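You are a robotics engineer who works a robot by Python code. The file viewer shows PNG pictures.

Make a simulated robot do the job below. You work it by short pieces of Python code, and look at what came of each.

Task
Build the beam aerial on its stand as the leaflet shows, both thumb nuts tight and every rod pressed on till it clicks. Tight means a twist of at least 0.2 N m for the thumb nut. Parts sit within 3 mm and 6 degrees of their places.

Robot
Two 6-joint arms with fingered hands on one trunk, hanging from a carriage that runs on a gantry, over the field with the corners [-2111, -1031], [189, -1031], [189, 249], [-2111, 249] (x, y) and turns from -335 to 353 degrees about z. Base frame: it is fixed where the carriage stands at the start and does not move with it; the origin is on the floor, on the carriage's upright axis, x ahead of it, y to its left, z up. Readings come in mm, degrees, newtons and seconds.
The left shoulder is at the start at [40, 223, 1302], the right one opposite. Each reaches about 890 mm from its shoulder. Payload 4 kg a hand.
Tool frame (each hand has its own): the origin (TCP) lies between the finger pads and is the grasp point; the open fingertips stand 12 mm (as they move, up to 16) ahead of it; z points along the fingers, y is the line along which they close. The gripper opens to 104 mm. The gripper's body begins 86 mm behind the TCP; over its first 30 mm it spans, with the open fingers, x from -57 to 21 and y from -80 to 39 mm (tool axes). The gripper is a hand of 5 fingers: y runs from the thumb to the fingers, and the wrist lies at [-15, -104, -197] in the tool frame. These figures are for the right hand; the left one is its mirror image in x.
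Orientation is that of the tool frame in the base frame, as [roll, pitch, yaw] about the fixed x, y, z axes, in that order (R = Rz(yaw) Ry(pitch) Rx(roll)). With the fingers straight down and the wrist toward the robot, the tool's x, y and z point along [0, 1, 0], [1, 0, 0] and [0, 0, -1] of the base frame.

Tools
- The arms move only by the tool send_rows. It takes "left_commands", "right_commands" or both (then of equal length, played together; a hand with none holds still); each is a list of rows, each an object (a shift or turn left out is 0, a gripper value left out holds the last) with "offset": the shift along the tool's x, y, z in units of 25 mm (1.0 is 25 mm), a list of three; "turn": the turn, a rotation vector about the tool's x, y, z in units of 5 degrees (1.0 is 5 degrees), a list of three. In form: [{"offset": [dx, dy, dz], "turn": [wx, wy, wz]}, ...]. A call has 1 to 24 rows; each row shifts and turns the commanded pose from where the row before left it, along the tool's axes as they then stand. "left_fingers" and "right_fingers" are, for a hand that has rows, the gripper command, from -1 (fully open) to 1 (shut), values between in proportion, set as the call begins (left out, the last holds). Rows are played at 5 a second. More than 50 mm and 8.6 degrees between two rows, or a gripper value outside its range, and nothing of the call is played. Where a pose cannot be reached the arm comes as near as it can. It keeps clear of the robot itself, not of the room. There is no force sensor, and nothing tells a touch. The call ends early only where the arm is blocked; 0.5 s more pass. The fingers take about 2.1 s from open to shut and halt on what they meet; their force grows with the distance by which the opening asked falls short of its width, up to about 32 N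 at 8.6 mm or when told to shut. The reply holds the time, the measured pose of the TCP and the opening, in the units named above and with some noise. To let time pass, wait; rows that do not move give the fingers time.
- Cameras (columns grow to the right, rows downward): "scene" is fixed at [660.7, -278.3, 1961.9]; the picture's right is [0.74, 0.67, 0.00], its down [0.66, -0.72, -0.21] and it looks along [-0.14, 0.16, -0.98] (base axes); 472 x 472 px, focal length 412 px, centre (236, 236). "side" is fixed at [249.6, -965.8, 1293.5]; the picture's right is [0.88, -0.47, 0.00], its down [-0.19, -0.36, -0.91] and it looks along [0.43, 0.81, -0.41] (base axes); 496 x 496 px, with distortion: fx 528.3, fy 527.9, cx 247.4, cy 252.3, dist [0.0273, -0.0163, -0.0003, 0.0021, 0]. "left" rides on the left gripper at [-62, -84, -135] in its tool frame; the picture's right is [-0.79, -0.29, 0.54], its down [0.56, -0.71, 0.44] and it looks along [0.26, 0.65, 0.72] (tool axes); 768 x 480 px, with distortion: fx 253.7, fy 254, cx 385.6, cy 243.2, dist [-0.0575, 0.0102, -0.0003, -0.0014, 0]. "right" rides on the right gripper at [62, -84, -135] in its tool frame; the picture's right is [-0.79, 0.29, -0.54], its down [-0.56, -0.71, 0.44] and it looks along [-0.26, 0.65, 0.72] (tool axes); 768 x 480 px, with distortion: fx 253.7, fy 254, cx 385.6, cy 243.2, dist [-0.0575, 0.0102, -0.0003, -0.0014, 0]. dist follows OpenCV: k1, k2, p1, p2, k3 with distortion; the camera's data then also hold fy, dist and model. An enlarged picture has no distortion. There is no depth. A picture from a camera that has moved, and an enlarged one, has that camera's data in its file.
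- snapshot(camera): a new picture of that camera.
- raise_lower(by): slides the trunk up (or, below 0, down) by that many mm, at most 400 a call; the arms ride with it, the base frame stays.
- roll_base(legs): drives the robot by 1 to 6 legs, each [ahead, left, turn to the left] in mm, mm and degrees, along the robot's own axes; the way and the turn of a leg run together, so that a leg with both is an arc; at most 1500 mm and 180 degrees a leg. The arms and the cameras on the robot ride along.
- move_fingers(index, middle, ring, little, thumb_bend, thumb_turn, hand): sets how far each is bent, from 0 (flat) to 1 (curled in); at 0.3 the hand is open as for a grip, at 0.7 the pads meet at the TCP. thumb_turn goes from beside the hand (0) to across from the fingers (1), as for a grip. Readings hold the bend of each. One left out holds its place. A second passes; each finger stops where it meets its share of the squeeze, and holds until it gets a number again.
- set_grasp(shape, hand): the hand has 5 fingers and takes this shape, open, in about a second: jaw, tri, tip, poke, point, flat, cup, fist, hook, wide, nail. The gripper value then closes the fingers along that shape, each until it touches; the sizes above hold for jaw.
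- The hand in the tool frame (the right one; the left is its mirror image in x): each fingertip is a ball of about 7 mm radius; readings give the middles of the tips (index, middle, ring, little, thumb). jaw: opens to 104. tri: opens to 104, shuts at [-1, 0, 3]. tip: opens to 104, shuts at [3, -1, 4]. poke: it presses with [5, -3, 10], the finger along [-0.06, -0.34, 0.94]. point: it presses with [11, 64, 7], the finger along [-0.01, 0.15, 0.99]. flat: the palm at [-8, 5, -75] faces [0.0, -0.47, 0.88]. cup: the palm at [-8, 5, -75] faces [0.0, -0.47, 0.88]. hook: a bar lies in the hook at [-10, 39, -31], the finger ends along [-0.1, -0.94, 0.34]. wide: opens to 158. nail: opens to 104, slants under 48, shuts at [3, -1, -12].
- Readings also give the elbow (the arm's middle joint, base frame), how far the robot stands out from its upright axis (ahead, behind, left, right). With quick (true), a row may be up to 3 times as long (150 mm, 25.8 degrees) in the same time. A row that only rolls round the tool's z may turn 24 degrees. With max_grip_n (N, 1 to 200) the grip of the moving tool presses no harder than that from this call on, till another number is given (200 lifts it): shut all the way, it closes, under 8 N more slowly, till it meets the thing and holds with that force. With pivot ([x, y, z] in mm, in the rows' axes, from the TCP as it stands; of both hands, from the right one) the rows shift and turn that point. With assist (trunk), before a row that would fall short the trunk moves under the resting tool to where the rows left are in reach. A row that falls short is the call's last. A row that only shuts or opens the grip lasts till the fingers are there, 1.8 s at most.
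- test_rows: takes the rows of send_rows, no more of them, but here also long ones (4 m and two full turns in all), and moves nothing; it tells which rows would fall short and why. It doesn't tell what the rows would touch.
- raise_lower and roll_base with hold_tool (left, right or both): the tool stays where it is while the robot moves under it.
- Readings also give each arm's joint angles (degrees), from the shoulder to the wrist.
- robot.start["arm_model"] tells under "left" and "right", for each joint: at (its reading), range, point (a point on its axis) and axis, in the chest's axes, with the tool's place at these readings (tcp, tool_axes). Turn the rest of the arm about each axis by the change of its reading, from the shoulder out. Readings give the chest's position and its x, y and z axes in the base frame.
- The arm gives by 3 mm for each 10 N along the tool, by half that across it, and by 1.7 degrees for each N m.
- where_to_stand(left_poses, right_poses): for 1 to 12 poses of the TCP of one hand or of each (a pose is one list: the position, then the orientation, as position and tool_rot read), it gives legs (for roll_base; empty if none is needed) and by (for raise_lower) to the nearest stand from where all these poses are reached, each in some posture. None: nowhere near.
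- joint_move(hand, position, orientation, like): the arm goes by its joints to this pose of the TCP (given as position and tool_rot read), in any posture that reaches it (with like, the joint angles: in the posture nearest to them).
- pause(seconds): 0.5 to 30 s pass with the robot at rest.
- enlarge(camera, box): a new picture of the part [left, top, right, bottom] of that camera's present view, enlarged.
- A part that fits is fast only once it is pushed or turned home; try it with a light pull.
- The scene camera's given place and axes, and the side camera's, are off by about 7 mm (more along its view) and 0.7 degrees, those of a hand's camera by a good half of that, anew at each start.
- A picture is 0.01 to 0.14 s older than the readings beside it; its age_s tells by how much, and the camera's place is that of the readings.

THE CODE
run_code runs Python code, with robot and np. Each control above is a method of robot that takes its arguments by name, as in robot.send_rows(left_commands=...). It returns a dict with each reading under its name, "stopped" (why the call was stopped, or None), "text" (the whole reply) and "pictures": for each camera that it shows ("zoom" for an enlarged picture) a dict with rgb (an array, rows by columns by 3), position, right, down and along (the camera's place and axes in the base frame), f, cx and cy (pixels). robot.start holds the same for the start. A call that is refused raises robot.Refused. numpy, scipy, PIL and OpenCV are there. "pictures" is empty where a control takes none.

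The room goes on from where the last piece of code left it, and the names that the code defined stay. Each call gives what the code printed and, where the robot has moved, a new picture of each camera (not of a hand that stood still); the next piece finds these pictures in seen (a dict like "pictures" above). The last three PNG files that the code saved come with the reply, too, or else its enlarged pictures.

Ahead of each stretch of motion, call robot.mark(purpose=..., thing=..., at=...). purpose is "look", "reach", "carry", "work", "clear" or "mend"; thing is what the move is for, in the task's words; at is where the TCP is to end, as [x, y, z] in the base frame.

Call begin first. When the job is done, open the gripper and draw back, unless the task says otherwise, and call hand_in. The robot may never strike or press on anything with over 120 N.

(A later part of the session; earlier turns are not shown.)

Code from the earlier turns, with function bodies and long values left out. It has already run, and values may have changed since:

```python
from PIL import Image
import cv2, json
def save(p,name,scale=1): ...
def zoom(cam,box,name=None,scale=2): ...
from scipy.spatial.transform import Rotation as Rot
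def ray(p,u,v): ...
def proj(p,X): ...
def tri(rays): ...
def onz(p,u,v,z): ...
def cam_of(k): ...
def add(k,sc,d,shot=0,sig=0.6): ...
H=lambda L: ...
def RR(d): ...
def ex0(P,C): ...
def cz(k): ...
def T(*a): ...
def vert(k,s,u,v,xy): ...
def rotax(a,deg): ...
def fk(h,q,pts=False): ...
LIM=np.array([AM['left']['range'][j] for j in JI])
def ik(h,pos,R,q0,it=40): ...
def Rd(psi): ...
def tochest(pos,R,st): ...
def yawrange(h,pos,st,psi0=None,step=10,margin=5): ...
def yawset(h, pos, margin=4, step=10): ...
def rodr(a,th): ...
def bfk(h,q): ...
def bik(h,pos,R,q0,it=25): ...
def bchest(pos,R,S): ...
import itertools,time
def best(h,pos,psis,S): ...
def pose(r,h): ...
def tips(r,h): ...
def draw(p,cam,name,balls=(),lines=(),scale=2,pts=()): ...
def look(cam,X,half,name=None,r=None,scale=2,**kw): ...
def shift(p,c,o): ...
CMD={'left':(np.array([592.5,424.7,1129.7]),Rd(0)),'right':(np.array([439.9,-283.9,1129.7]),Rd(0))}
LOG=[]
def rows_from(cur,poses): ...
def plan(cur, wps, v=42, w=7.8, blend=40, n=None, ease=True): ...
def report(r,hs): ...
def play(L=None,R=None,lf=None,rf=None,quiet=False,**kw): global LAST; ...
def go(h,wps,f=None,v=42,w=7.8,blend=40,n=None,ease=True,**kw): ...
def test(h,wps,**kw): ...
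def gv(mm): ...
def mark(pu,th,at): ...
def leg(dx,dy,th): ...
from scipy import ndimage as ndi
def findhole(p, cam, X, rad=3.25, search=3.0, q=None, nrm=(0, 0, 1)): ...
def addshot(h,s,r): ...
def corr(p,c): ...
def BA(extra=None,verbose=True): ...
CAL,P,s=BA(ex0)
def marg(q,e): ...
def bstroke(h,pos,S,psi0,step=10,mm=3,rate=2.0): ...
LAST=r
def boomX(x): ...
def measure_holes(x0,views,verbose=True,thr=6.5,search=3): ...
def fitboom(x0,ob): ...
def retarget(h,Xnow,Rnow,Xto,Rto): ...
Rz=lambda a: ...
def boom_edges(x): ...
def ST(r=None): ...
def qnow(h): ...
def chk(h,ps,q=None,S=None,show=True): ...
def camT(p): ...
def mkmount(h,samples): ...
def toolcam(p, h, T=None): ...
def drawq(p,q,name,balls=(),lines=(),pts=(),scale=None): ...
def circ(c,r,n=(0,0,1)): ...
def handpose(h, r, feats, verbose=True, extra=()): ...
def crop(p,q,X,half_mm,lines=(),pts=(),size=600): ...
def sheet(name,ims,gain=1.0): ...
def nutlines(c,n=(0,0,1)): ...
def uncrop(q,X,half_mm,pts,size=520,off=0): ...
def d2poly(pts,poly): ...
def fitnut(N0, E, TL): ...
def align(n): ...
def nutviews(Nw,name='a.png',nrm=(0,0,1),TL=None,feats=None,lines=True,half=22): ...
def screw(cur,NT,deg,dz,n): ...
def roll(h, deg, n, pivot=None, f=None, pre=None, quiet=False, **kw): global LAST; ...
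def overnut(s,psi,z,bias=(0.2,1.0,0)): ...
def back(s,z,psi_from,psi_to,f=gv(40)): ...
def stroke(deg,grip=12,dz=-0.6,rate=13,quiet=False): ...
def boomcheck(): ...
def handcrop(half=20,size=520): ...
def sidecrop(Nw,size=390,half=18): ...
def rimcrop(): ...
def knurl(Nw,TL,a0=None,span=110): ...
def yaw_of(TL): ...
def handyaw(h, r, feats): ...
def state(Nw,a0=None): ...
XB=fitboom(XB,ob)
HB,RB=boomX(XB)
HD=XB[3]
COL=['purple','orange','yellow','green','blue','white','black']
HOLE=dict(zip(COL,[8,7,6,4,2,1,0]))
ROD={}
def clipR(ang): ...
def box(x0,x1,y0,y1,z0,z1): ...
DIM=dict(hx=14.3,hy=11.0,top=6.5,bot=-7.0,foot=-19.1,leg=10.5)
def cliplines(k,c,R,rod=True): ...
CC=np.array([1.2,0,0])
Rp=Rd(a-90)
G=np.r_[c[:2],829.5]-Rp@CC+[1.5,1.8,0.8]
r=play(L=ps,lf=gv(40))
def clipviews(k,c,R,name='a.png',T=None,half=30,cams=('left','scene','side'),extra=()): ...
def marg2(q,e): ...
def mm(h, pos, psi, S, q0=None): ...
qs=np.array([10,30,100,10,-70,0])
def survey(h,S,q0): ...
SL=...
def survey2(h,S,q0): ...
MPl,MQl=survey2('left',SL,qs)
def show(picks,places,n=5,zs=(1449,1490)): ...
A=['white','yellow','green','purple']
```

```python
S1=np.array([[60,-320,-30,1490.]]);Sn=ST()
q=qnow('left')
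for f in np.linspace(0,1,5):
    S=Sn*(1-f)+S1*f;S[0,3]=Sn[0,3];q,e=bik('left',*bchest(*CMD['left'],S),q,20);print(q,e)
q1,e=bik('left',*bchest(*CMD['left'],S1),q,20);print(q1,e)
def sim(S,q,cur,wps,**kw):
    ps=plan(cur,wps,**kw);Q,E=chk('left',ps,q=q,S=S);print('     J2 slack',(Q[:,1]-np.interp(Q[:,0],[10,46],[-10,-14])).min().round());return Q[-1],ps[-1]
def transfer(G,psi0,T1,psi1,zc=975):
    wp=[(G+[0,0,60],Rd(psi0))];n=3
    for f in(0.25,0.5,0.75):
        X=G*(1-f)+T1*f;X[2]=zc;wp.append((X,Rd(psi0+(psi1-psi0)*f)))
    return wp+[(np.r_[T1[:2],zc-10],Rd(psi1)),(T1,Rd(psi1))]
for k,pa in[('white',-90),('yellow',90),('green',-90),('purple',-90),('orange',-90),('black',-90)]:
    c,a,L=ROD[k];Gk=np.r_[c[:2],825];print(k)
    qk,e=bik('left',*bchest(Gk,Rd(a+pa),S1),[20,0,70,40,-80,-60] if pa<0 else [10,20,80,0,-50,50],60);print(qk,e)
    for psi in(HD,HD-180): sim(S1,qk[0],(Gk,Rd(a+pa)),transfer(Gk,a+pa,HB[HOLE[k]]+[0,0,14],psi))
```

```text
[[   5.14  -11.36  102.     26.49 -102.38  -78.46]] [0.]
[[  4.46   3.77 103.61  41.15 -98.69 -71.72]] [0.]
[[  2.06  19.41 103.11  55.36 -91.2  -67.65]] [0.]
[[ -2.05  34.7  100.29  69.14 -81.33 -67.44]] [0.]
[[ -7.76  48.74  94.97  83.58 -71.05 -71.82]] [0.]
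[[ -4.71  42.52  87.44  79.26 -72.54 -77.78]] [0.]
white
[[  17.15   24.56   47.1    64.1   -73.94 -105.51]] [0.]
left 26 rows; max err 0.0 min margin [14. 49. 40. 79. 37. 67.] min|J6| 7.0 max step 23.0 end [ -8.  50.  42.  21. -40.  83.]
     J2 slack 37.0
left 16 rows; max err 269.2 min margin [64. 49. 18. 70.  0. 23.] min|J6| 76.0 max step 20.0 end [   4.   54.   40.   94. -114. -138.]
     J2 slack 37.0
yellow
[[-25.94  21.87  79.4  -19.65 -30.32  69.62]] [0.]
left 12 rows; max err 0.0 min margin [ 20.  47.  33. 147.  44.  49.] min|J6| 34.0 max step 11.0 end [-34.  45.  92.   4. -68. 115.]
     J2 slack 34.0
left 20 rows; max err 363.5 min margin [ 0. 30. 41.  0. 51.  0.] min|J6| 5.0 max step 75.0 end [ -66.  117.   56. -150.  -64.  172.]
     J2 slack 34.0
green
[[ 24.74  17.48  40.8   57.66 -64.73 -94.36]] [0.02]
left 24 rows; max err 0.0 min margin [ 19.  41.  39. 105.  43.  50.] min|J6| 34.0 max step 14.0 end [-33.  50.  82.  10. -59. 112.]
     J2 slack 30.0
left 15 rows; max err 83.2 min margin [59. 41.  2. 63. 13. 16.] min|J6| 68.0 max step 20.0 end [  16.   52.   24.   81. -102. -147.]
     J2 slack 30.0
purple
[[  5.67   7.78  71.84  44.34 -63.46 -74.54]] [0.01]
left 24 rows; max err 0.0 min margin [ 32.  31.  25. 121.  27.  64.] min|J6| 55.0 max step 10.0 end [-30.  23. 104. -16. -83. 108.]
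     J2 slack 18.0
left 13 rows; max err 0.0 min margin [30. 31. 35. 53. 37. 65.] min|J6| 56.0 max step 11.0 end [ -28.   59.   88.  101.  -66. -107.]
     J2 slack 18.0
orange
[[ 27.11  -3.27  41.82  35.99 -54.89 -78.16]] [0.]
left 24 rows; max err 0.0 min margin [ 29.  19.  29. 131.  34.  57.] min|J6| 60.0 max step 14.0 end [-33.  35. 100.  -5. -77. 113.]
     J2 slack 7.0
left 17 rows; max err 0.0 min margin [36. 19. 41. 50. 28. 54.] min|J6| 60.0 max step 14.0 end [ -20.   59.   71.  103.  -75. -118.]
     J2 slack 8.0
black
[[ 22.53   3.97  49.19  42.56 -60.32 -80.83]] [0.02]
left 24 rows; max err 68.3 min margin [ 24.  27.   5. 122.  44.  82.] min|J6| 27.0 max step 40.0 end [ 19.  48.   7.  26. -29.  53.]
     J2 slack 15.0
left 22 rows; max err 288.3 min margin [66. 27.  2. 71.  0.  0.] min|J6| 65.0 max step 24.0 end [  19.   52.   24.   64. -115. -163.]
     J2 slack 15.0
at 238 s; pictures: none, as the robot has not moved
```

```python
def trial(S,items):
    S=np.array([S],float);print('==',S[0])
    for k,pa,offs in items:
        c,a,L=ROD[k];Gk=np.r_[c[:2],825]
        qk,e=bik('left',*bchest(Gk,Rd(a+pa),S),[20,0,70,40,-80,-60] if pa<0 else [10,20,80,0,-50,50],60)
        for o in offs:
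            ps=plan((Gk,Rd(a+pa)),transfer(Gk,a+pa,HB[HOLE[k]]+[0,0,14],HD+o));Q,E=chk('left',ps,q=qk[0],S=S,show=False)
            print(k,o,'pick',qk[0].round(),e.round(),'err',round(max(E)),'marg',np.minimum(Q-LIM[:,0],LIM[:,1]-Q).min().round(),'J2',(Q[:,1]-np.interp(Q[:,0],[10,46],[-10,-14])).min().round(),'J6',np.abs(Q[:,4]).min().round(),'step',np.abs(np.diff(Q,axis=0)).max().round())
for S in([120,-270,-18,1449],[130,-290,-15,1449],[100,-260,-20,1449],[150,-270,-18,1449]):
    trial(S,[('white',-90,(0,-180)),('yellow',90,(0,)),('green',-90,(0,-180))])
for S in([30,-370,-30,1449],[30,-350,-33,1449],[50,-380,-32,1470],[40,-360,-34,1490]):
    trial(S,[('purple',-90,(0,-180)),('orange',-90,(0,-180)),('blue',-90,(0,)),('black',-90,(0,))])
```

```text
== [ 120. -270.  -18. 1449.]
white 0 pick [ 14.   9.  69.  46. -84. -94.] [0.] err 0 marg 23.0 J2 20.0 J6 37.0 step 13.0
white -180 pick [ 14.   9.  69.  46. -84. -94.] [0.] err 132 marg 0.0 J2 20.0 J6 88.0 step 20.0
yellow 0 pick [-23.   6.  95. -20. -41.  44.] [0.] err 0 marg 21.0 J2 17.0 J6 45.0 step 8.0
green 0 pick [ 20.   0.  61.  38. -74. -84.] [0.] err 0 marg 23.0 J2 11.0 J6 62.0 step 11.0
green -180 pick [ 20.   0.  61.  38. -74. -84.] [0.] err 0 marg 18.0 J2 11.0 J6 78.0 step 10.0
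== [ 130. -290.  -15. 1449.]
white 0 pick [ 14.   8.  69.  45. -86. -96.] [0.] err 0 marg 21.0 J2 19.0 J6 38.0 step 12.0
white -180 pick [ 14.   8.  69.  45. -86. -96.] [0.] err 137 marg 0.0 J2 19.0 J6 89.0 step 28.0
yellow 0 pick [-23.   7.  95. -17. -40.  40.] [0.] err 0 marg 21.0 J2 17.0 J6 44.0 step 8.0
green 0 pick [ 20.  -0.  61.  37. -76. -86.] [0.] err 0 marg 22.0 J2 10.0 J6 62.0 step 10.0
green -180 pick [ 20.  -0.  61.  37. -76. -86.] [0.] err 0 marg 14.0 J2 10.0 J6 80.0 step 10.0
== [ 100. -260.  -20. 1449.]
white 0 pick [ 16.  10.  65.  47. -83. -94.] [0.] err 0 marg 24.0 J2 21.0 J6 37.0 step 12.0
white -180 pick [ 16.  10.  65.  47. -83. -94.] [0.] err 140 marg 0.0 J2 21.0 J6 86.0 step 21.0
yellow 0 pick [-21.   7.  93. -20. -42.  47.] [0.] err 0 marg 22.0 J2 18.0 J6 46.0 step 8.0
green 0 pick [ 24.   2.  56.  39. -72. -84.] [0.] err 0 marg 25.0 J2 13.0 J6 62.0 step 11.0
green -180 pick [ 24.   2.  56.  39. -72. -84.] [0.] err 0 marg 18.0 J2 13.0 J6 76.0 step 11.0
== [ 150. -270.  -18. 1449.]
white 0 pick [  8.   8.  77.  45. -85. -92.] [0.] err 0 marg 10.0 J2 19.0 J6 31.0 step 16.0
white -180 pick [  8.   8.  77.  45. -85. -92.] [0.] err 113 marg 0.0 J2 19.0 J6 88.0 step 24.0
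yellow 0 pick [-28.   5.  97. -23. -40.  46.] [0.] err 0 marg 18.0 J2 15.0 J6 43.0 step 9.0
green 0 pick [ 14.  -1.  69.  36. -76. -82.] [0.] err 0 marg 22.0 J2 10.0 J6 61.0 step 10.0
green -180 pick [ 14.  -1.  69.  36. -76. -82.] [0.] err 0 marg 18.0 J2 10.0 J6 80.0 step 10.0
== [  30. -370.  -30. 1449.]
purple 0 pick [  4.  16.  79.  51. -69. -71.] [0.] err 0 marg 22.0 J2 27.0 J6 51.0 step 12.0
purple -180 pick [  4.  16.  79.  51. -69. -71.] [0.] err 0 marg 23.0 J2 27.0 J6 50.0 step 15.0
orange 0 pick [ 22.   2.  57.  38. -66. -74.] [0.] err 5 marg 7.0 J2 14.0 J6 60.0 step 17.0
orange -180 pick [ 22.   2.  57.  38. -66. -74.] [0.] err 0 marg 26.0 J2 14.0 J6 64.0 step 11.0
blue 0 pick [ 30.  -6.  42.  21. -43. -45.] [0.] err 59 marg 0.0 J2 5.0 J6 32.0 step 21.0
black 0 pick [ 20.  11.  60.  47. -69. -77.] [0.] err 136 marg 6.0 J2 22.0 J6 5.0 step 41.0
== [  30. -350.  -33. 1449.]
purple 0 pick [  2.  17.  81.  51. -67. -68.] [0.] err 0 marg 20.0 J2 28.0 J6 50.0 step 13.0
purple -180 pick [  2.  17.  81.  51. -67. -68.] [0.] err 3 marg 0.0 J2 28.0 J6 38.0 step 30.0
orange 0 pick [ 21.   3.  59.  39. -65. -72.] [0.] err 152 marg 0.0 J2 15.0 J6 56.0 step 25.0
orange -180 pick [ 21.   3.  59.  39. -65. -72.] [0.] err 0 marg 24.0 J2 15.0 J6 53.0 step 14.0
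blue 0 pick [ 30.  -5.  43.  20. -42. -42.] [0.] err 220 marg 0.0 J2 6.0 J6 19.0 step 21.0
black 0 pick [ 18.  12.  62.  47. -67. -75.] [0.] err 102 marg 0.0 J2 23.0 J6 4.0 step 62.0
== [  50. -380.  -32. 1470.]
purple 0 pick [ -1.  18.  80.  54. -64. -72.] [0.] err 0 marg 16.0 J2 29.0 J6 43.0 step 14.0
purple -180 pick [ -1.  18.  80.  54. -64. -72.] [0.] err 0 marg 13.0 J2 29.0 J6 41.0 step 19.0
orange 0 pick [ 17.   4.  61.  40. -64. -74.] [0.] err 8 marg 0.0 J2 15.0 J6 54.0 step 16.0
orange -180 pick [ 17.   4.  61.  40. -64. -74.] [0.] err 0 marg 27.0 J2 15.0 J6 54.0 step 12.0
blue 0 pick [ 25.  -4.  48.  22. -42. -44.] [0.] err 124 marg 0.0 J2 6.0 J6 29.0 step 30.0
black 0 pick [ 14.  13.  63.  49. -66. -78.] [0.] err 140 marg 0.0 J2 23.0 J6 3.0 step 46.0
== [  40. -360.  -34. 1490.]
purple 0 pick [  2.  17.  73.  54. -61. -74.] [0.] err 0 marg 21.0 J2 28.0 J6 44.0 step 13.0
purple -180 pick [  2.  17.  73.  54. -61. -74.] [0.] err 0 marg 21.0 J2 28.0 J6 46.0 step 13.0
orange 0 pick [ 22.   5.  50.  43. -58. -77.] [0.] err 0 marg 14.0 J2 16.0 J6 53.0 step 13.0
orange -180 pick [ 22.   5.  50.  43. -58. -77.] [0.] err 0 marg 28.0 J2 16.0 J6 57.0 step 13.0
blue 0 pick [ 33.  -3.  30.  27. -33. -48.] [0.] err 0 marg 13.0 J2 8.0 J6 40.0 step 16.0
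black 0 pick [ 19.  12.  53.  51. -61. -81.] [0.] err 138 marg 0.0 J2 23.0 J6 11.0 step 20.0
at 238 s; pictures: none, as the robot has not moved
```

```python
def rollto(x,y,hd,hold=None):
    global LAST
    S=ST()[0];d=Rz(-S[2])@np.array([x-S[0],y-S[1],0]);kw={'hold_tool':hold} if hold else {}
    r=robot.roll_base(legs=[leg(d[0],d[1],hd-S[2])],**kw);LAST=r;LOG.append({k:v for k,v in r.items() if k!='pictures'})
    for h in('left','right'):CMD[h]=pose(r,h)
    print('stopped',r['stopped'],ST(),r['left_position'],r['right_position']);return r
_play=play
def play(L=None,R=None,lf=None,rf=None,quiet=False,**kw):
    n=max(len(L or []),len(R or []))
    if n>3:
        a={}
        if L:a['left_commands']=rows_from(CMD['left'],L[:24])
        if R:a['right_commands']=rows_from(CMD['right'],R[:24])
        if L and R and len(L)!=len(R):
            m=min(24,n)
            a={'left_commands':rows_from(CMD['left'],(L+[L[-1]]*n)[:m]),'right_commands':rows_from(CMD['right'],(R+[R[-1]]*n)[:m])}
        t=robot.test_rows(**a)['text']
        if 'fall short' in t: raise RuntimeError(t)
    r=_play(L,R,lf,rf,quiet,**kw)
    if 'out of reach' in r['text']:
        raise RuntimeError([l for l in r['text'].split('\n') if 'out of reach' in l])
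    return r
c,a,L=ROD['white']
mark('reach','white rod',G)
rollto(110,-270,-19,'left')
G=np.r_[c[:2],829.5]-Rp@CC
r=go('left',[(G+[0,0,45],Rp),(G,Rp)],v=[35,16],blend=30)
V=clipviews('white',c,Rz(a),half=36)
```

```text
stopped None [[ 110.3  -273.    -18.93 1449.5 ]] [598.3, -133.0, 942.9] [434.3, -683.1, 1277.2]
left pos [ 608.5 -174.4  829.9] err [-0.46  1.12  0.4 ] rerr [ 0.1  -0.03 -0.07] gap 39.3 q [ 14.  10.  70.  47. -85. -93.]
stopped None t 243.2 chest [110.3, -273.0, 1449.5]
at 243 s; pictures: scene, right, left, side, a.png
```

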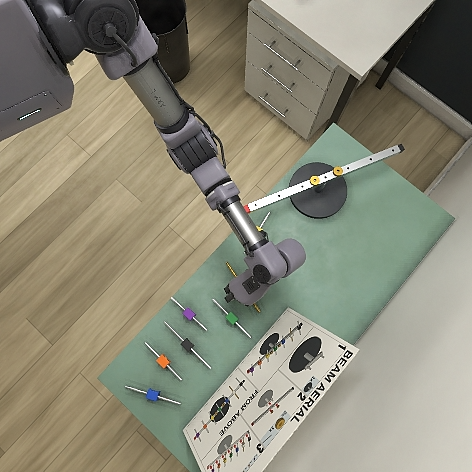

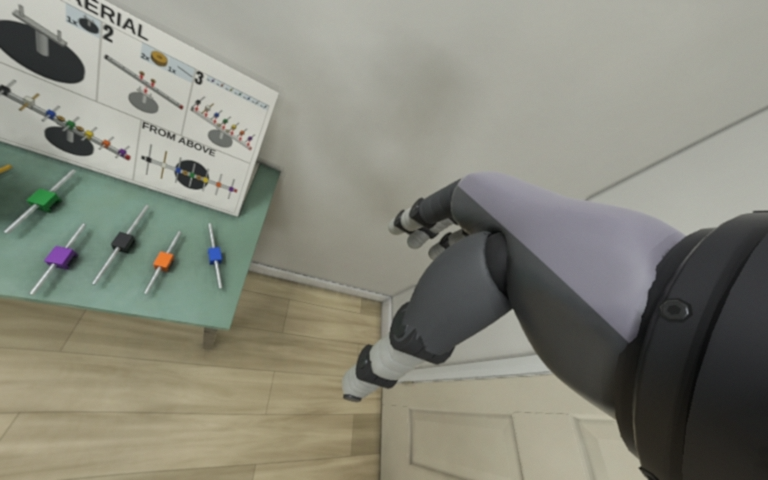

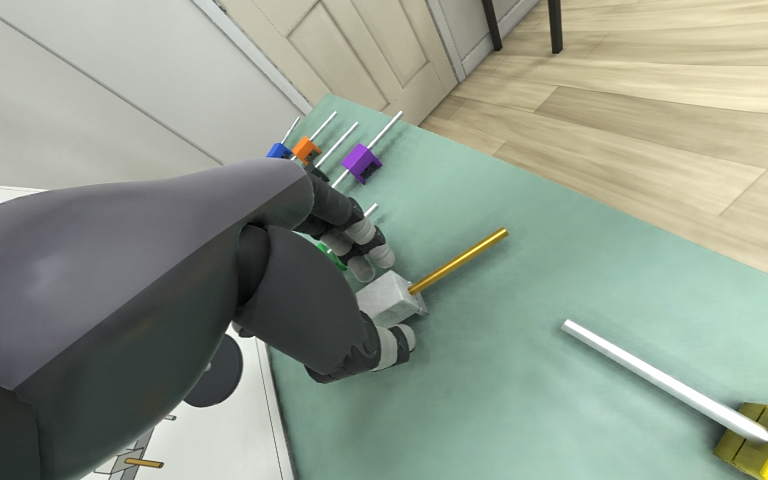

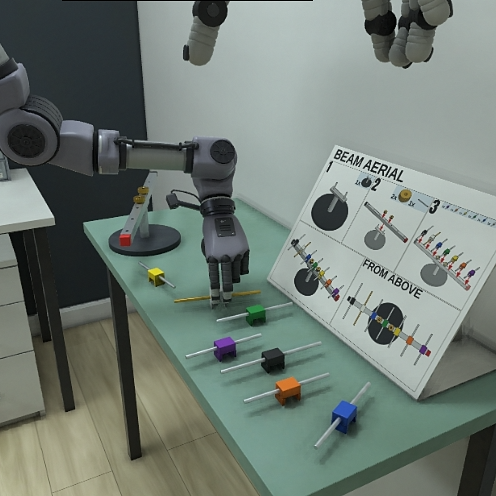

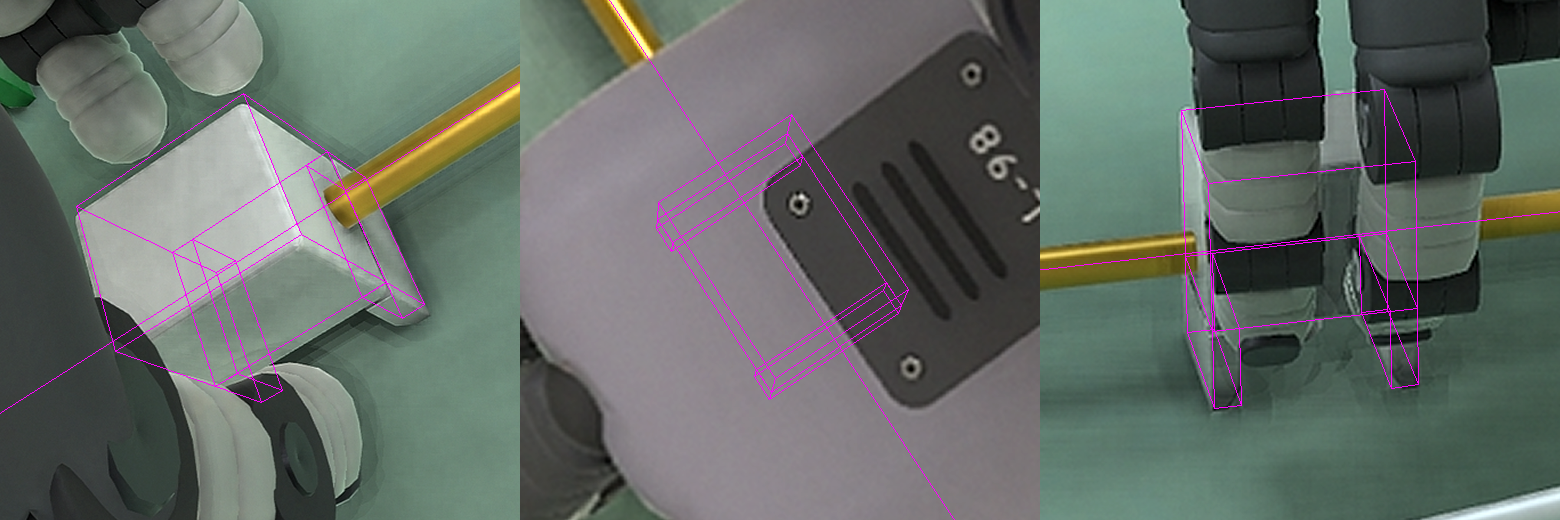

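```python
r=play(L=[CMD['left']],lf=1.0,max_grip_n=14);print(r['left_fingertips'])
Rq=Rd(HD);T1=HB[1]+[0,0,6+18.6+11.8]-Rq@CC
mark('carry','white rod',T1-[0,0,18])
ps=plan(CMD['left'],transfer(CMD['left'][0],a-90,T1,HD),v=[30,45,45,45,45,12],w=8.2);chk('left',ps)
r=play(L=ps);print(r['left_fingertips'])
c0=HB[1]+[0,0,24.6];R0=Rz(HD-90)
V=clipviews('white',c0,R0,half=36)
look('scene',c0,48,'b.png');look('side',c0,48,'c.png');
```

```text
left pos [ 608.2 -174.1  829.7] err [-0.76  1.42  0.2 ] rerr [ 0.19 -0.05 -0.07] gap 16.9 q [ 14.  10.  70.  47. -85. -93.]
stopped None t 244.5 chest [110.2, -272.9, 1449.5]
[[-7.0, 14.7, 4.0], [10.4, 15.3, 4.3], [26.0, -6.9, -56.9], [42.3, -10.4, -63.0], [-0.4, -16.6, 2.7]]
left 26 rows; max err 0.0 min margin [ 29.  34.  32. 104.  24.  79.] min|J6| 35.0 max step 13.0 end [-15.  52.  78.  15. -62.  91.]
left pos [646.2 305.  949.3] err [ 1.92 -0.87  3.6 ] rerr [ 0.31 -0.04 -0.01] gap 16.4 q [-15.  52.  79.  15. -63.  91.]
stopped None t 250.4 chest [110.3, -273.0, 1449.5]
[[-7.0, 14.7, 4.0], [9.7, 14.3, 3.8], [27.0, -5.6, -64.5], [42.8, -8.0, -69.7], [-0.4, -16.6, 2.7]]
at 250 s; pictures: scene, left, side, a.png, b.png, c.png
```

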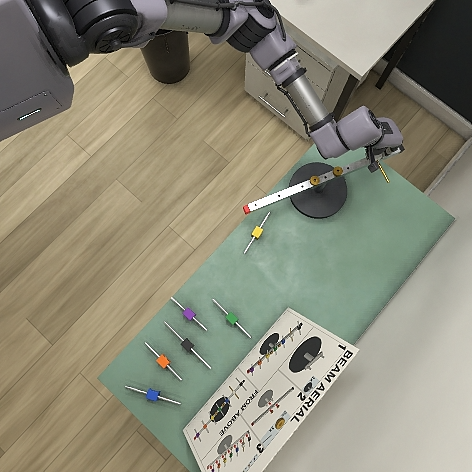

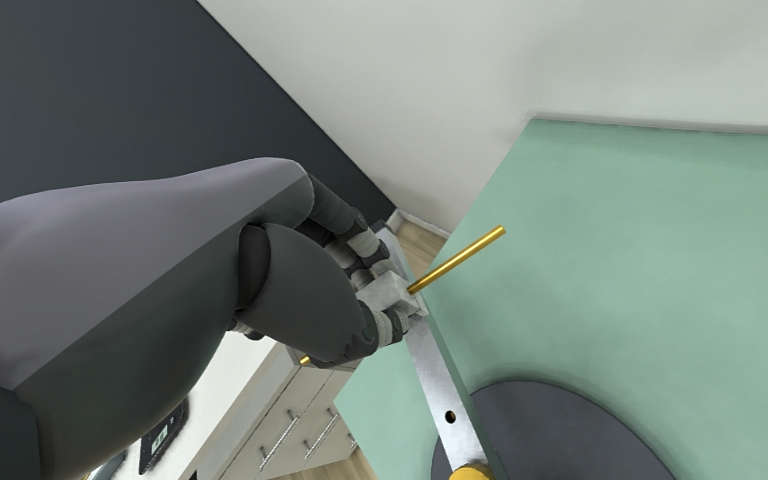

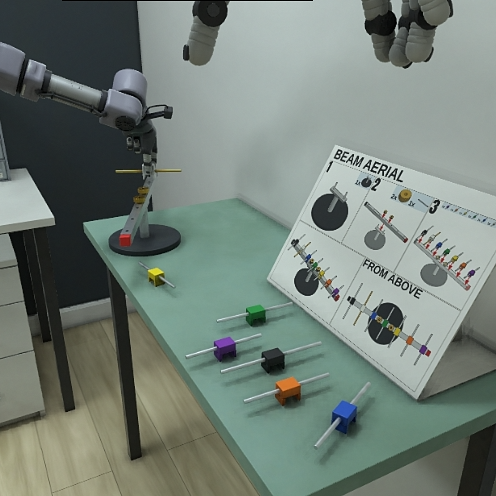

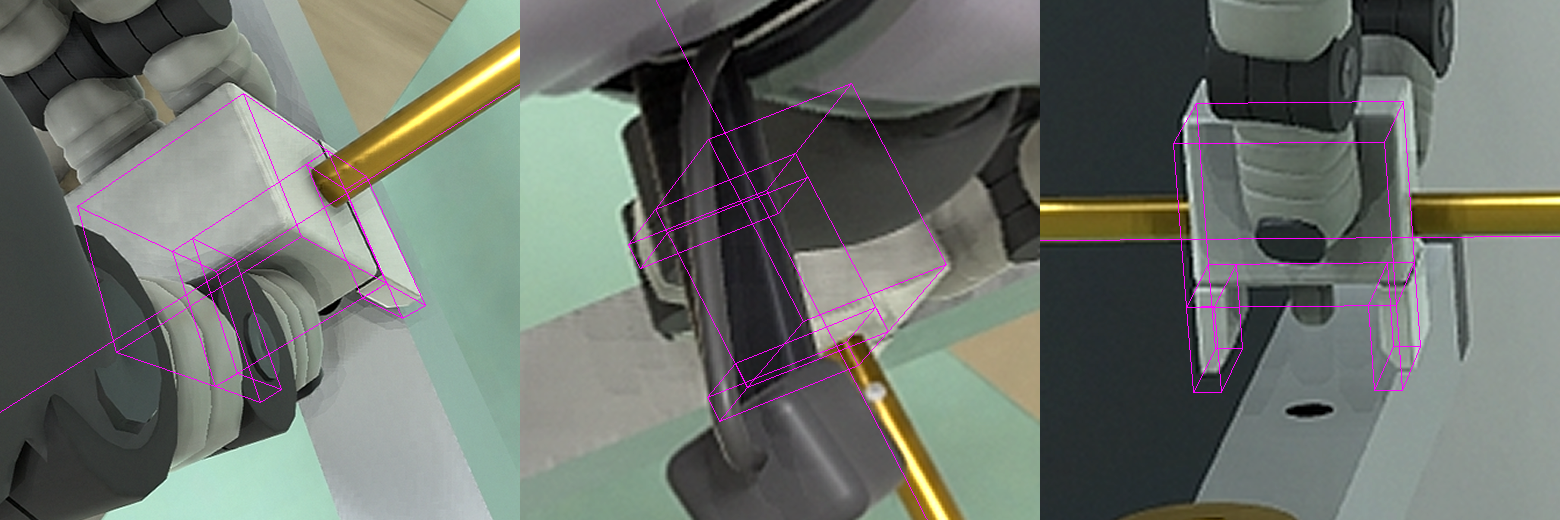

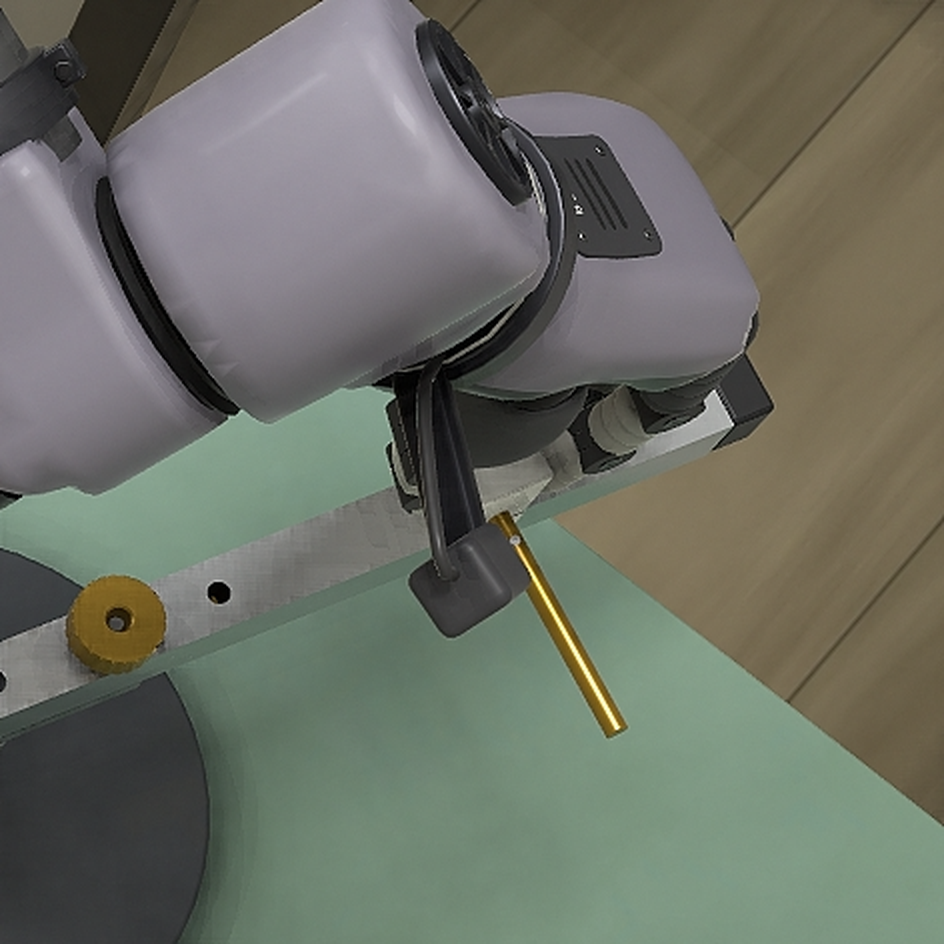

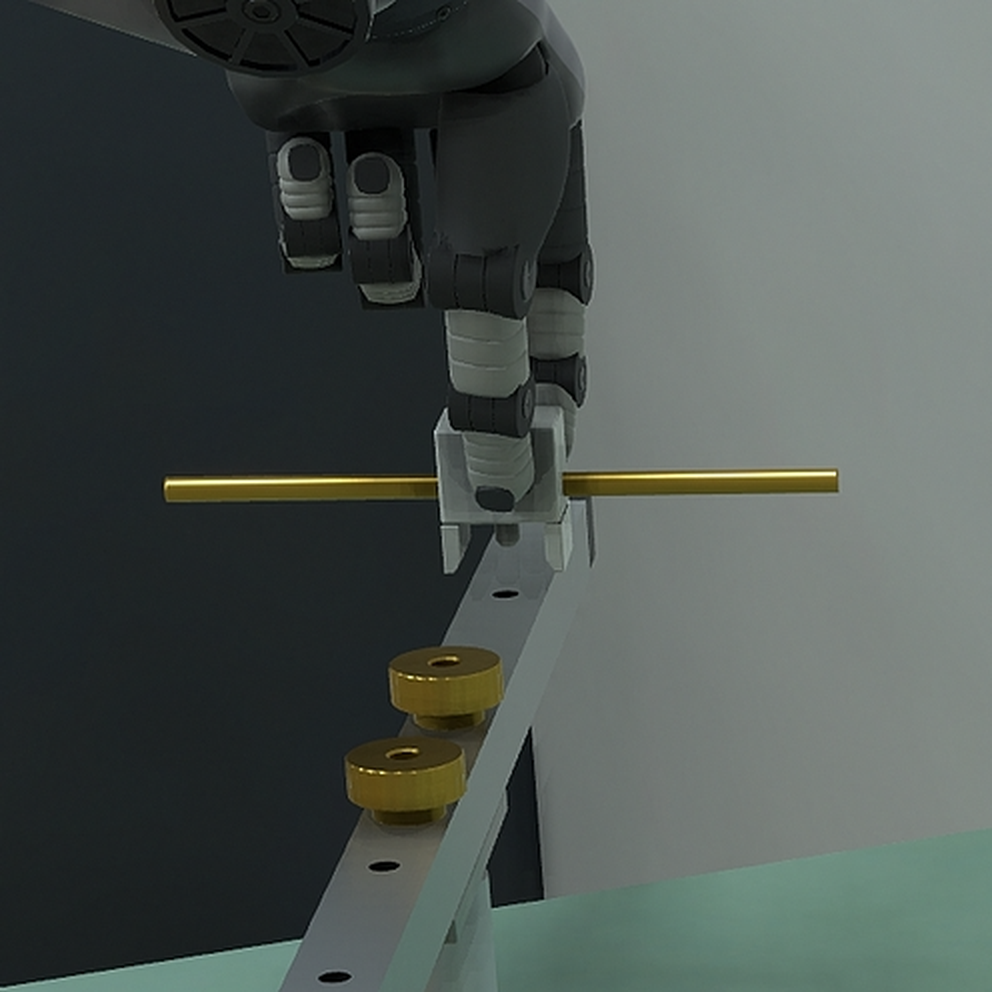

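```python
from scipy.optimize import minimize
def seg(a,b,step):
    a=np.array(a,float);b=np.array(b,float);n=max(2,int(np.linalg.norm(b-a)/step));t=(np.arange(n)+.5)/n
    return a+t[:,None]*(b-a),np.tile((b-a)/np.linalg.norm(b-a),(n,1))
def clip_edges(k,eye):
    # visible straight edges in the clip's frame, for an eye at that place (clip frame)
    D=DIM;dz=0.5 if k=='white' else 0;top=D['top']+(9.6 if k=='white' else 0)+dz;bot=D['bot']+dz;foot=D['foot']+dz
    hx,hy=D['hx']-0.15,D['hy']-0.1;top-=0.2;sx=np.sign(eye[0]);sy=np.sign(eye[1]);E=[]
    for y in(-hy,hy):E.append(([-hx+1,y,top],[hx-1,y,top]))
    for x in(-hx,hx):E.append(([x,-hy+1,top],[x,hy-1,top]))
    for x,y in((sx*hx,sy*hy),(-sx*hx,sy*hy),(sx*hx,-sy*hy)):E.append(([x,y,top-1],[x,y,foot+.5]))
    E.append(([-hx,sy*hy,bot],[hx,sy*hy,bot]));E.append(([sx*hx,-hy,bot],[sx*hx,hy,bot]));E.append(([sx*hx,-hy,foot],[sx*hx,hy,foot]))
    for s in(-1,1):E.append(([s*D['leg'],sy*hy,bot-.5],[s*D['leg'],sy*hy,foot+3.5]));E.append(([s*12.3,sy*hy,foot],[s*hx,sy*hy,foot]))
    X,Tn=zip(*[seg(a,b,1.2) for a,b in E]);return np.vstack(X),np.vstack(Tn)
def rod_edges(k,eye,rad=2.5):
    L=ROD[k][2]/2;e=np.array([0,eye[1],eye[2]]);d=np.linalg.norm(e);e/=d;w=np.cross([1,0,0],e);X=[];Tn=[]
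    for s in(-1,1):
        for t in(-1,1):
            a,b=seg(np.array([s*17,0,0])+t*rad*w,np.array([s*(L-2),0,0])+t*rad*w,1.6);X.append(a);Tn.append(b)
        sg=1 if (eye[0]-s*L)*s<0 else -1
        th=np.radians(np.linspace(-55,55,9))[:,None];X.append(np.array([s*L,0,0])+rad*(sg*np.cos(th)*e+np.sin(th)*w));Tn.append(-sg*np.sin(th)*e+np.cos(th)*w)
    return np.vstack(X),np.vstack(Tn)
def grads(p,sig):
    g=np.sqrt(p['rgb'].astype(np.float32)/255)
    return np.concatenate([ndi.gaussian_filter(g,(sig,sig,0),order=(0,1,0)),ndi.gaussian_filter(g,(sig,sig,0),order=(1,0,0))],2)*sig
def escore(q,Gd,X,Tn,cap=0.05):
    uv=proj(q,X);t=proj(q,X+Tn*0.2)-uv;t/=np.linalg.norm(t,axis=1)[:,None]+1e-9
    g=cv2.remap(Gd,(uv[None,:,0]-.5).astype(np.float32),(uv[None,:,1]-.5).astype(np.float32),cv2.INTER_LINEAR,borderValue=0)[0] if False else np.stack([ndi.map_coordinates(Gd[...,i],[uv[:,1]-.5,uv[:,0]-.5],order=1,cval=0) for i in range(6)],1)
    gn=np.linalg.norm(g[:,:3]*(-t[:,1:])+g[:,3:]*t[:,:1],axis=1);gt=np.linalg.norm(g[:,:3]*t[:,:1]+g[:,3:]*t[:,1:],axis=1)
    v=np.clip(gn-gt,0,None);return (v/(v+cap)).sum()
def getviews(c,R,k,hand=True):
    L=ROD[k][2]/2;V=[]
    if hand:
        T=pose(LAST,'left');base=robot.snapshot(camera='left')['pictures']['left'];u,v=proj(toolcam(base,'left',T),c)
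        V.append(('left',zoom('left',[int(u-75),int(v-85),int(u+160),int(v+62)])))
    V.append(('scene',look('scene',c,42)));V.append(('side',look('side',c,44)));return V
def fitclip(k,c0,R0,V,TL=None,span=4.0,rot=4.0,verbose=True):
    M=[]
    for cam,p in V:
        q=toolcam(p,'left',TL) if cam=='left' else corr(p,CAL[cam]);eye=R0.T@(q['position']-c0)
        s=q['f']/((c0-q['position'])@q['along'])
        Xc,Tc=clip_edges(k,eye);Xr,Tr=rod_edges(k,eye)
        M.append((cam,p,q,Xc,Tc,Xr,Tr,[grads(p,max(0.9,0.45*s)),grads(p,max(0.7,0.2*s))]))
    def P_(x): return c0+x[:3],R0@Rot.from_rotvec(np.radians(x[3:6])).as_matrix()
    def sc(x,lev,far=True):
        c,R=P_(x);tot=0
        for cam,p,q,Xc,Tc,Xr,Tr,Gs in M:
            m=np.abs(Xr[:,0])<(999 if far else 32);X=np.vstack([Xc,Xr[m]]);Tn=np.vstack([Tc,Tr[m]])
            cc=c-(x[6:9] if cam=='left' else 0)
            tot+=escore(q,Gs[lev],cc+X@R.T,Tn@R.T)
        return tot-0.5*np.sum((x[6:9]/0.35)**2)*2
    x=np.zeros(9);g=np.arange(-span,span+.01,1.0)
    D=np.array(list(itertools.product(g,g,g)));S_=[sc(np.r_[d,np.zeros(6)],0,False) for d in D];x[:3]=D[int(np.argmax(S_))]
    g=np.arange(-rot,rot+.01,0.5);D=np.array(list(itertools.product(g,g)));S_=[sc(np.r_[x[:3],0,d,0,0,0],0) for d in D];x[4:6]=D[int(np.argmax(S_))]
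    g=np.arange(-3*rot,3*rot+.01,1.0);S_=[sc(np.r_[x[:3],d,x[4:]],0) for d in g];x[3]=g[int(np.argmax(S_))]
    for lev in(0,1):
        st=np.diag([.4,.4,.4,1.5,.4,.4,.3,.3,.3])*(1 if lev==0 else 0.5)
        s=minimize(lambda y:-sc(y,lev),x,method='Nelder-Mead',options=dict(initial_simplex=np.vstack([x,x+st]),maxfev=700,xatol=0.01,fatol=0.01));x=s.x
    c,R=P_(x)
    if verbose: print('score',round(-s.fun,1),'hand shift',x[6:9])
    return c,R,(None if TL is None else (TL[0]+x[6:9],TL[1]))
def rel(k,c,R):
    # against its seat: [across, along, up], turn about [rod, boom, upright]
    dz=6.5 if k=='white' else 7.0;Rs=Rz(HD-90)
    if R[:,0]@Rs[:,0]<0:Rs=Rz(HD+90)
    Rb=Rz(HD-90);peg=c+R@[0,0,-dz-8]
    print(k,'origin',Rb.T@(c-HB[HOLE[k]]-[0,0,dz]),'peg tip',(Rb.T@(peg-HB[HOLE[k]]))[:2],'turn',np.degrees(Rb.T@Rot.from_matrix(R@Rs.T).as_rotvec()))
    return HB[HOLE[k]]+[0,0,dz],Rs
def showclip(k,c,R,V,TL,name='a.png',half=34):
    ims=[]
    for cam,p in V:
        q=toolcam(p,'left',TL) if cam=='left' else corr(p,CAL[cam]);L=cliplines(k,c,R,rod=False)+[circ(HB[HOLE[k]],3.25)]
        ims.append(crop(p,q,c-[0,0,4],half,L,[],520))
    im2=[]
    for cam,p in V:
        q=toolcam(p,'left',TL) if cam=='left' else corr(p,CAL[cam]);pair=[]
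        for s in(-1,1):
            X=c+R@[s*ROD[k][2]/2,0,0];pair.append(crop(p,q,X,10,[circ(X,2.5,R[:,0])],[],260))
        im2.append(np.hstack(pair))
    Image.fromarray(np.clip(np.vstack([np.hstack(ims),np.hstack(im2)])*1.3,0,255).astype(np.uint8)).save(name)
t0=time.time()
TL=handpose('left',LAST,[(HB[2],3.25)])
c0=TL[0]+TL[1]@[1.5,-0.5,11.8];V=getviews(c0,R0,'white')
cw,Rw,TL=fitclip('white',c0,R0,V,TL);rel('white',cw,Rw);print('in tool',TL[1].T@(cw-TL[0]),time.time()-t0);showclip('white',cw,Rw,V,TL)
```

```text
feat [613.79 244.97 909.3 ] [-14.84   1.22] 14.1
hand [647.23 304.08 948.83] corr [-0.   -0.02  0.03  1.03 -0.92 -0.47] n 1 res 0.02
score 391.5 hand shift [-0.56  0.28 -0.09]
white origin [ 1.34 -0.51 21.13] peg tip [ 1.4  -0.89] turn [-1.5  -0.24  0.64]
in tool [ 2.65 -0.25 11.81] 12.224152088165283
at 250 s; pictures: a.png
```

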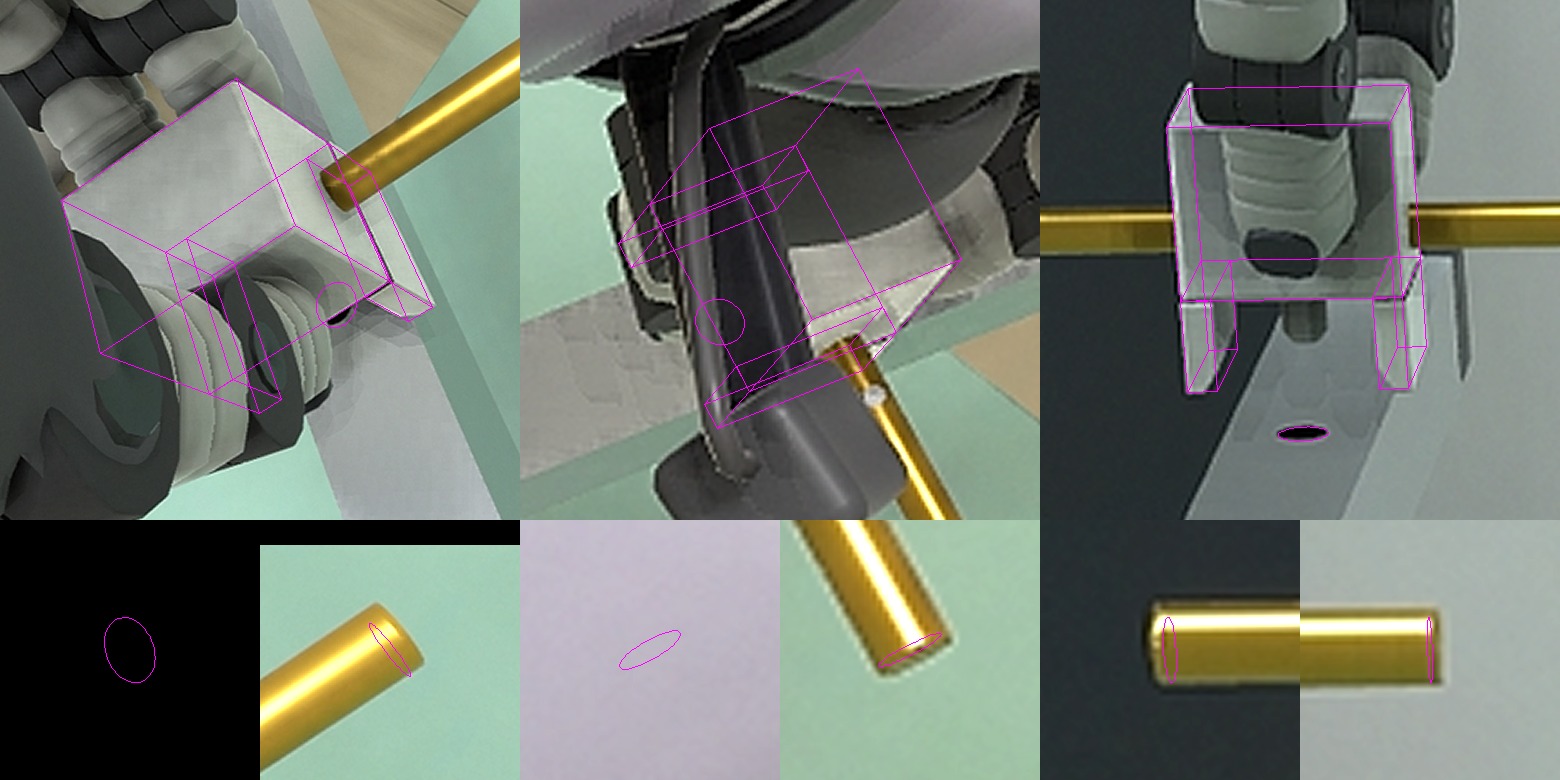

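```python
rod_edges.__defaults__=(3.0,)
for k in ROD: ROD[k]=(ROD[k][0],ROD[k][1],ROD[k][2]+1.6)
def showclip(k,c,R,V,TL,name='a.png',half=34):
    ims=[];im2=[]
    for cam,p in V:
        q=toolcam(p,'left',TL) if cam=='left' else corr(p,CAL[cam]);L=cliplines(k,c,R,rod=False)+[circ(HB[HOLE[k]],3.25)]
        ims.append(crop(p,q,c-[0,0,4],half,L,[],480));pair=[]
        for s in(-1,1):
            X=c+R@[s*ROD[k][2]/2,0,0];pair.append(crop(p,q,X,20,[circ(X,3,R[:,0])],[],240)[60:180])
        im2.append(np.hstack(pair))
    Image.fromarray(np.clip(np.vstack([np.hstack(ims),np.hstack(im2)])*1.3,0,255).astype(np.uint8)).save(name)
cw,Rw,TL=fitclip('white',cw,Rw,V,TL,span=1,rot=1);cs,Rs=rel('white',cw,Rw);print('in tool',TL[1].T@(cw-TL[0]))
def toseat(c,R,cs,Rs,up,lever=None):
    p,Rc=CMD['left'];D=Rs@R.T;v=Rc@lever;return (p+v+(cs+[0,0,up]-c)-D@v,D@Rc)
lev=TL[1].T@(cw-TL[0])
w1=toseat(cw,Rw,cs,Rs,14,lev);w2=toseat(cw,Rw,cs,Rs,5,lev);Z0=w2[0][2]-5
r=play(L=plan(CMD['left'],[w1],n=2)+plan(w1,[w2],n=3))
def measure(k,up,feats,span=3,rot=1.5,name='a.png',c0=None,R0=None):
    dz=6.5 if k=='white' else 7.0
    TL=handpose('left',LAST,feats,verbose=False)
    if c0 is None:c0=HB[HOLE[k]]+[0,0,dz+up]
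    if R0 is None:R0=Rz(HD-90)
    V=getviews(c0,R0,k);c,R,TL=fitclip(k,c0,R0,V,TL,span=span,rot=rot);cs,Rs=rel(k,c,R);print('in tool',TL[1].T@(c-TL[0]),'hand-cmd',TL[0]-CMD['left'][0]);showclip(k,c,R,V,TL,name);return c,R,TL,cs,Rs
cw,Rw,TL,cs,Rs=measure('white',5,[(HB[2],3.25)])
```

```text
score 433.6 hand shift [-0.32 -0.13 -0.3 ]
white origin [ 1.48 -0.99 21.57] peg tip [ 1.55 -0.89] turn [ 0.41 -0.3   0.87]
in tool [ 2.28 -0.47 11.07]
left pos [644.4 307.  930.4] err [ 0.94 -0.42  1.29] rerr [ 0.19 -0.31 -0.24] gap 16.4 q [-14.  50.  75.  13. -60.  89.]
stopped None t 251.7 chest [110.4, -273.0, 1449.5]
score 425.6 hand shift [-0.54  0.04  0.34]
white origin [-1.06  0.04  4.46] peg tip [-0.61  0.14] turn [ 0.4  -1.75 -0.22]
in tool [ 1.88 -0.84 10.28] hand-cmd [ 0.89 -0.61  1.42]
at 252 s; pictures: scene, left, side, a.png
```

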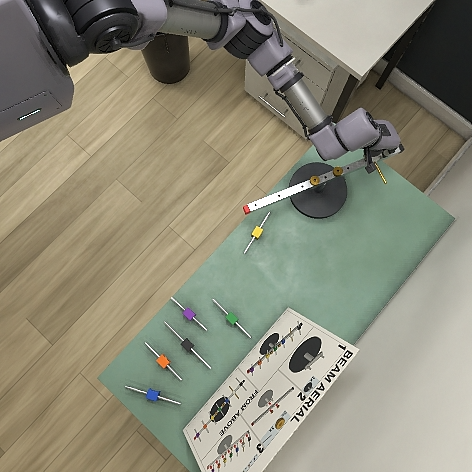

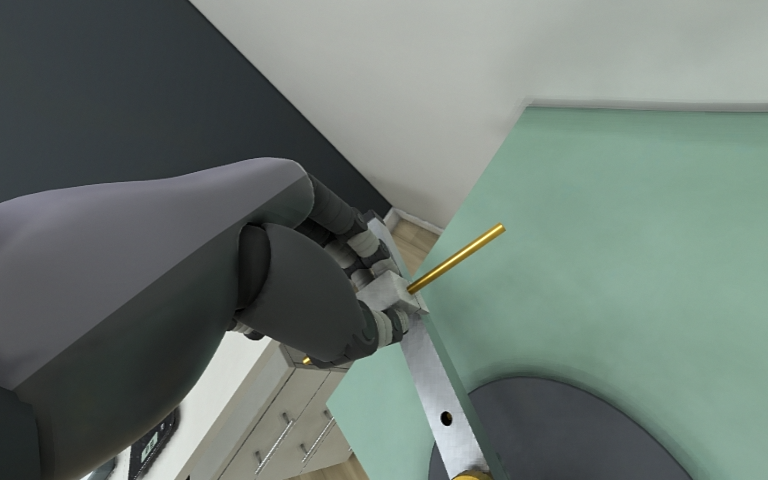

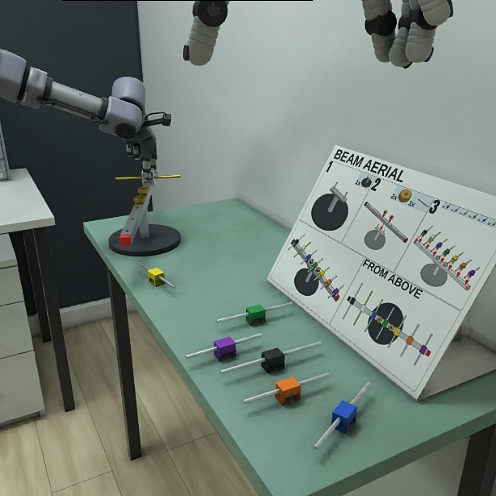

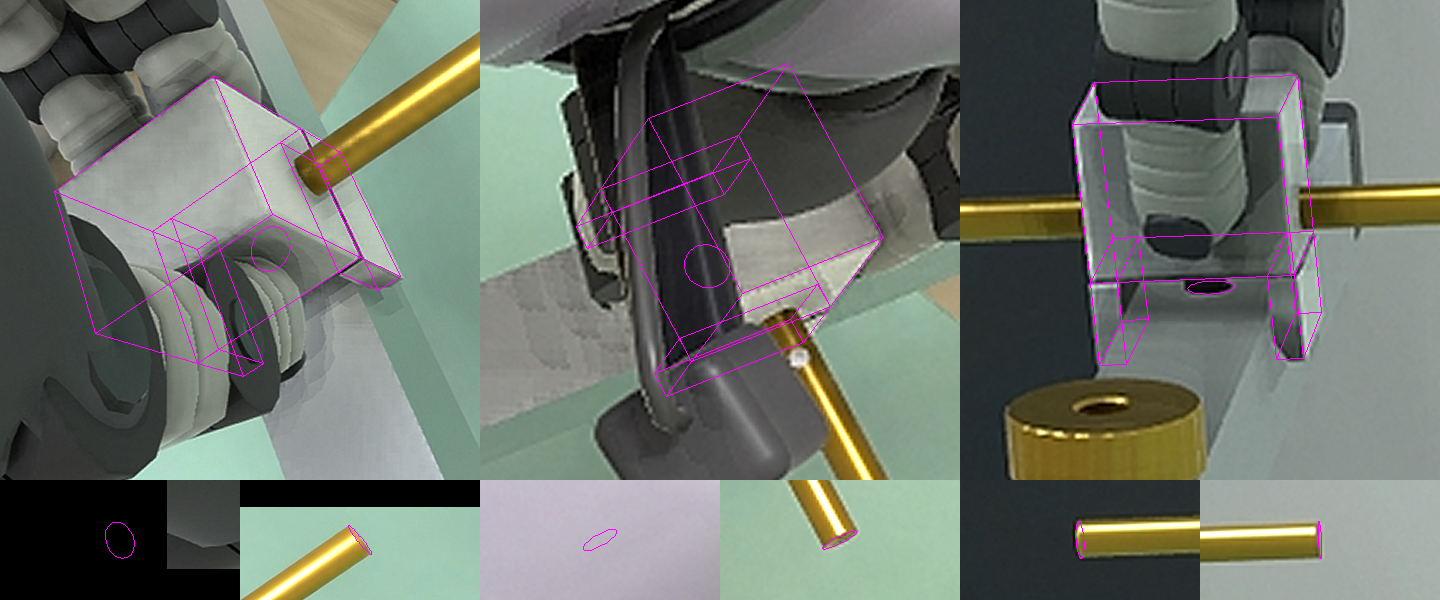

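```python
def tipcheck(idx=(7,8)):
    ob=measure_holes(XB,[('side',list(idx),42)],search=5,verbose=False,thr=5.5);out=[]
    for q,i,uv,c in ob:
        d=uv-proj(q,HB[i]);s=np.linalg.norm(HB[i]-q['position'])/q['f'];out.append((i,'right %.2f up %.2f'%(d[0]*s,-d[1]*s)))
    return out
print(tipcheck())
p,R=CMD['left'];mark('work','white rod',p+[0,0,-5])
dl=Rz(HD-90)@[0.8,0,0]
r=play(L=[(p+dl+[0,0,-2.5],R),(p+dl+[0,0,-5],R)],lf=1.0,max_grip_n=24)
cw,Rw,TL,cs,Rs=measure('white',2,[(HB[2],3.25)]);print(tipcheck(),r['left_fingertips'])
```

```text
[(7, 'right 0.09 up -0.24'), (8, 'right 0.20 up -0.28')]
left pos [645.8 307.4 928.3] err [1.62 0.33 4.19] rerr [ 0.32 -0.27 -0.24] gap 13.7 q [-13.  49.  74.  12. -60.  88.]
stopped None t 252.4 chest [110.4, -272.9, 1449.6]
score 412.8 hand shift [-1.11 -0.06 -0.46]
white origin [-0.45  0.51  0.42] peg tip [-0.45  0.56] turn [ 0.18 -0.   -0.41]
in tool [ 2.52 -0.59 11.15] hand-cmd [ 1.38 -0.64  3.25]
[(7, 'right 0.09 up -0.24'), (8, 'right 0.22 up -0.28')] [[-7.2, 13.6, 3.8], [9.7, 14.3, 3.8], [27.4, -4.3, -66.3], [42.8, -7.0, -70.9], [-0.4, -16.6, 2.7]]
at 252 s; pictures: scene, left, side, a.png
```

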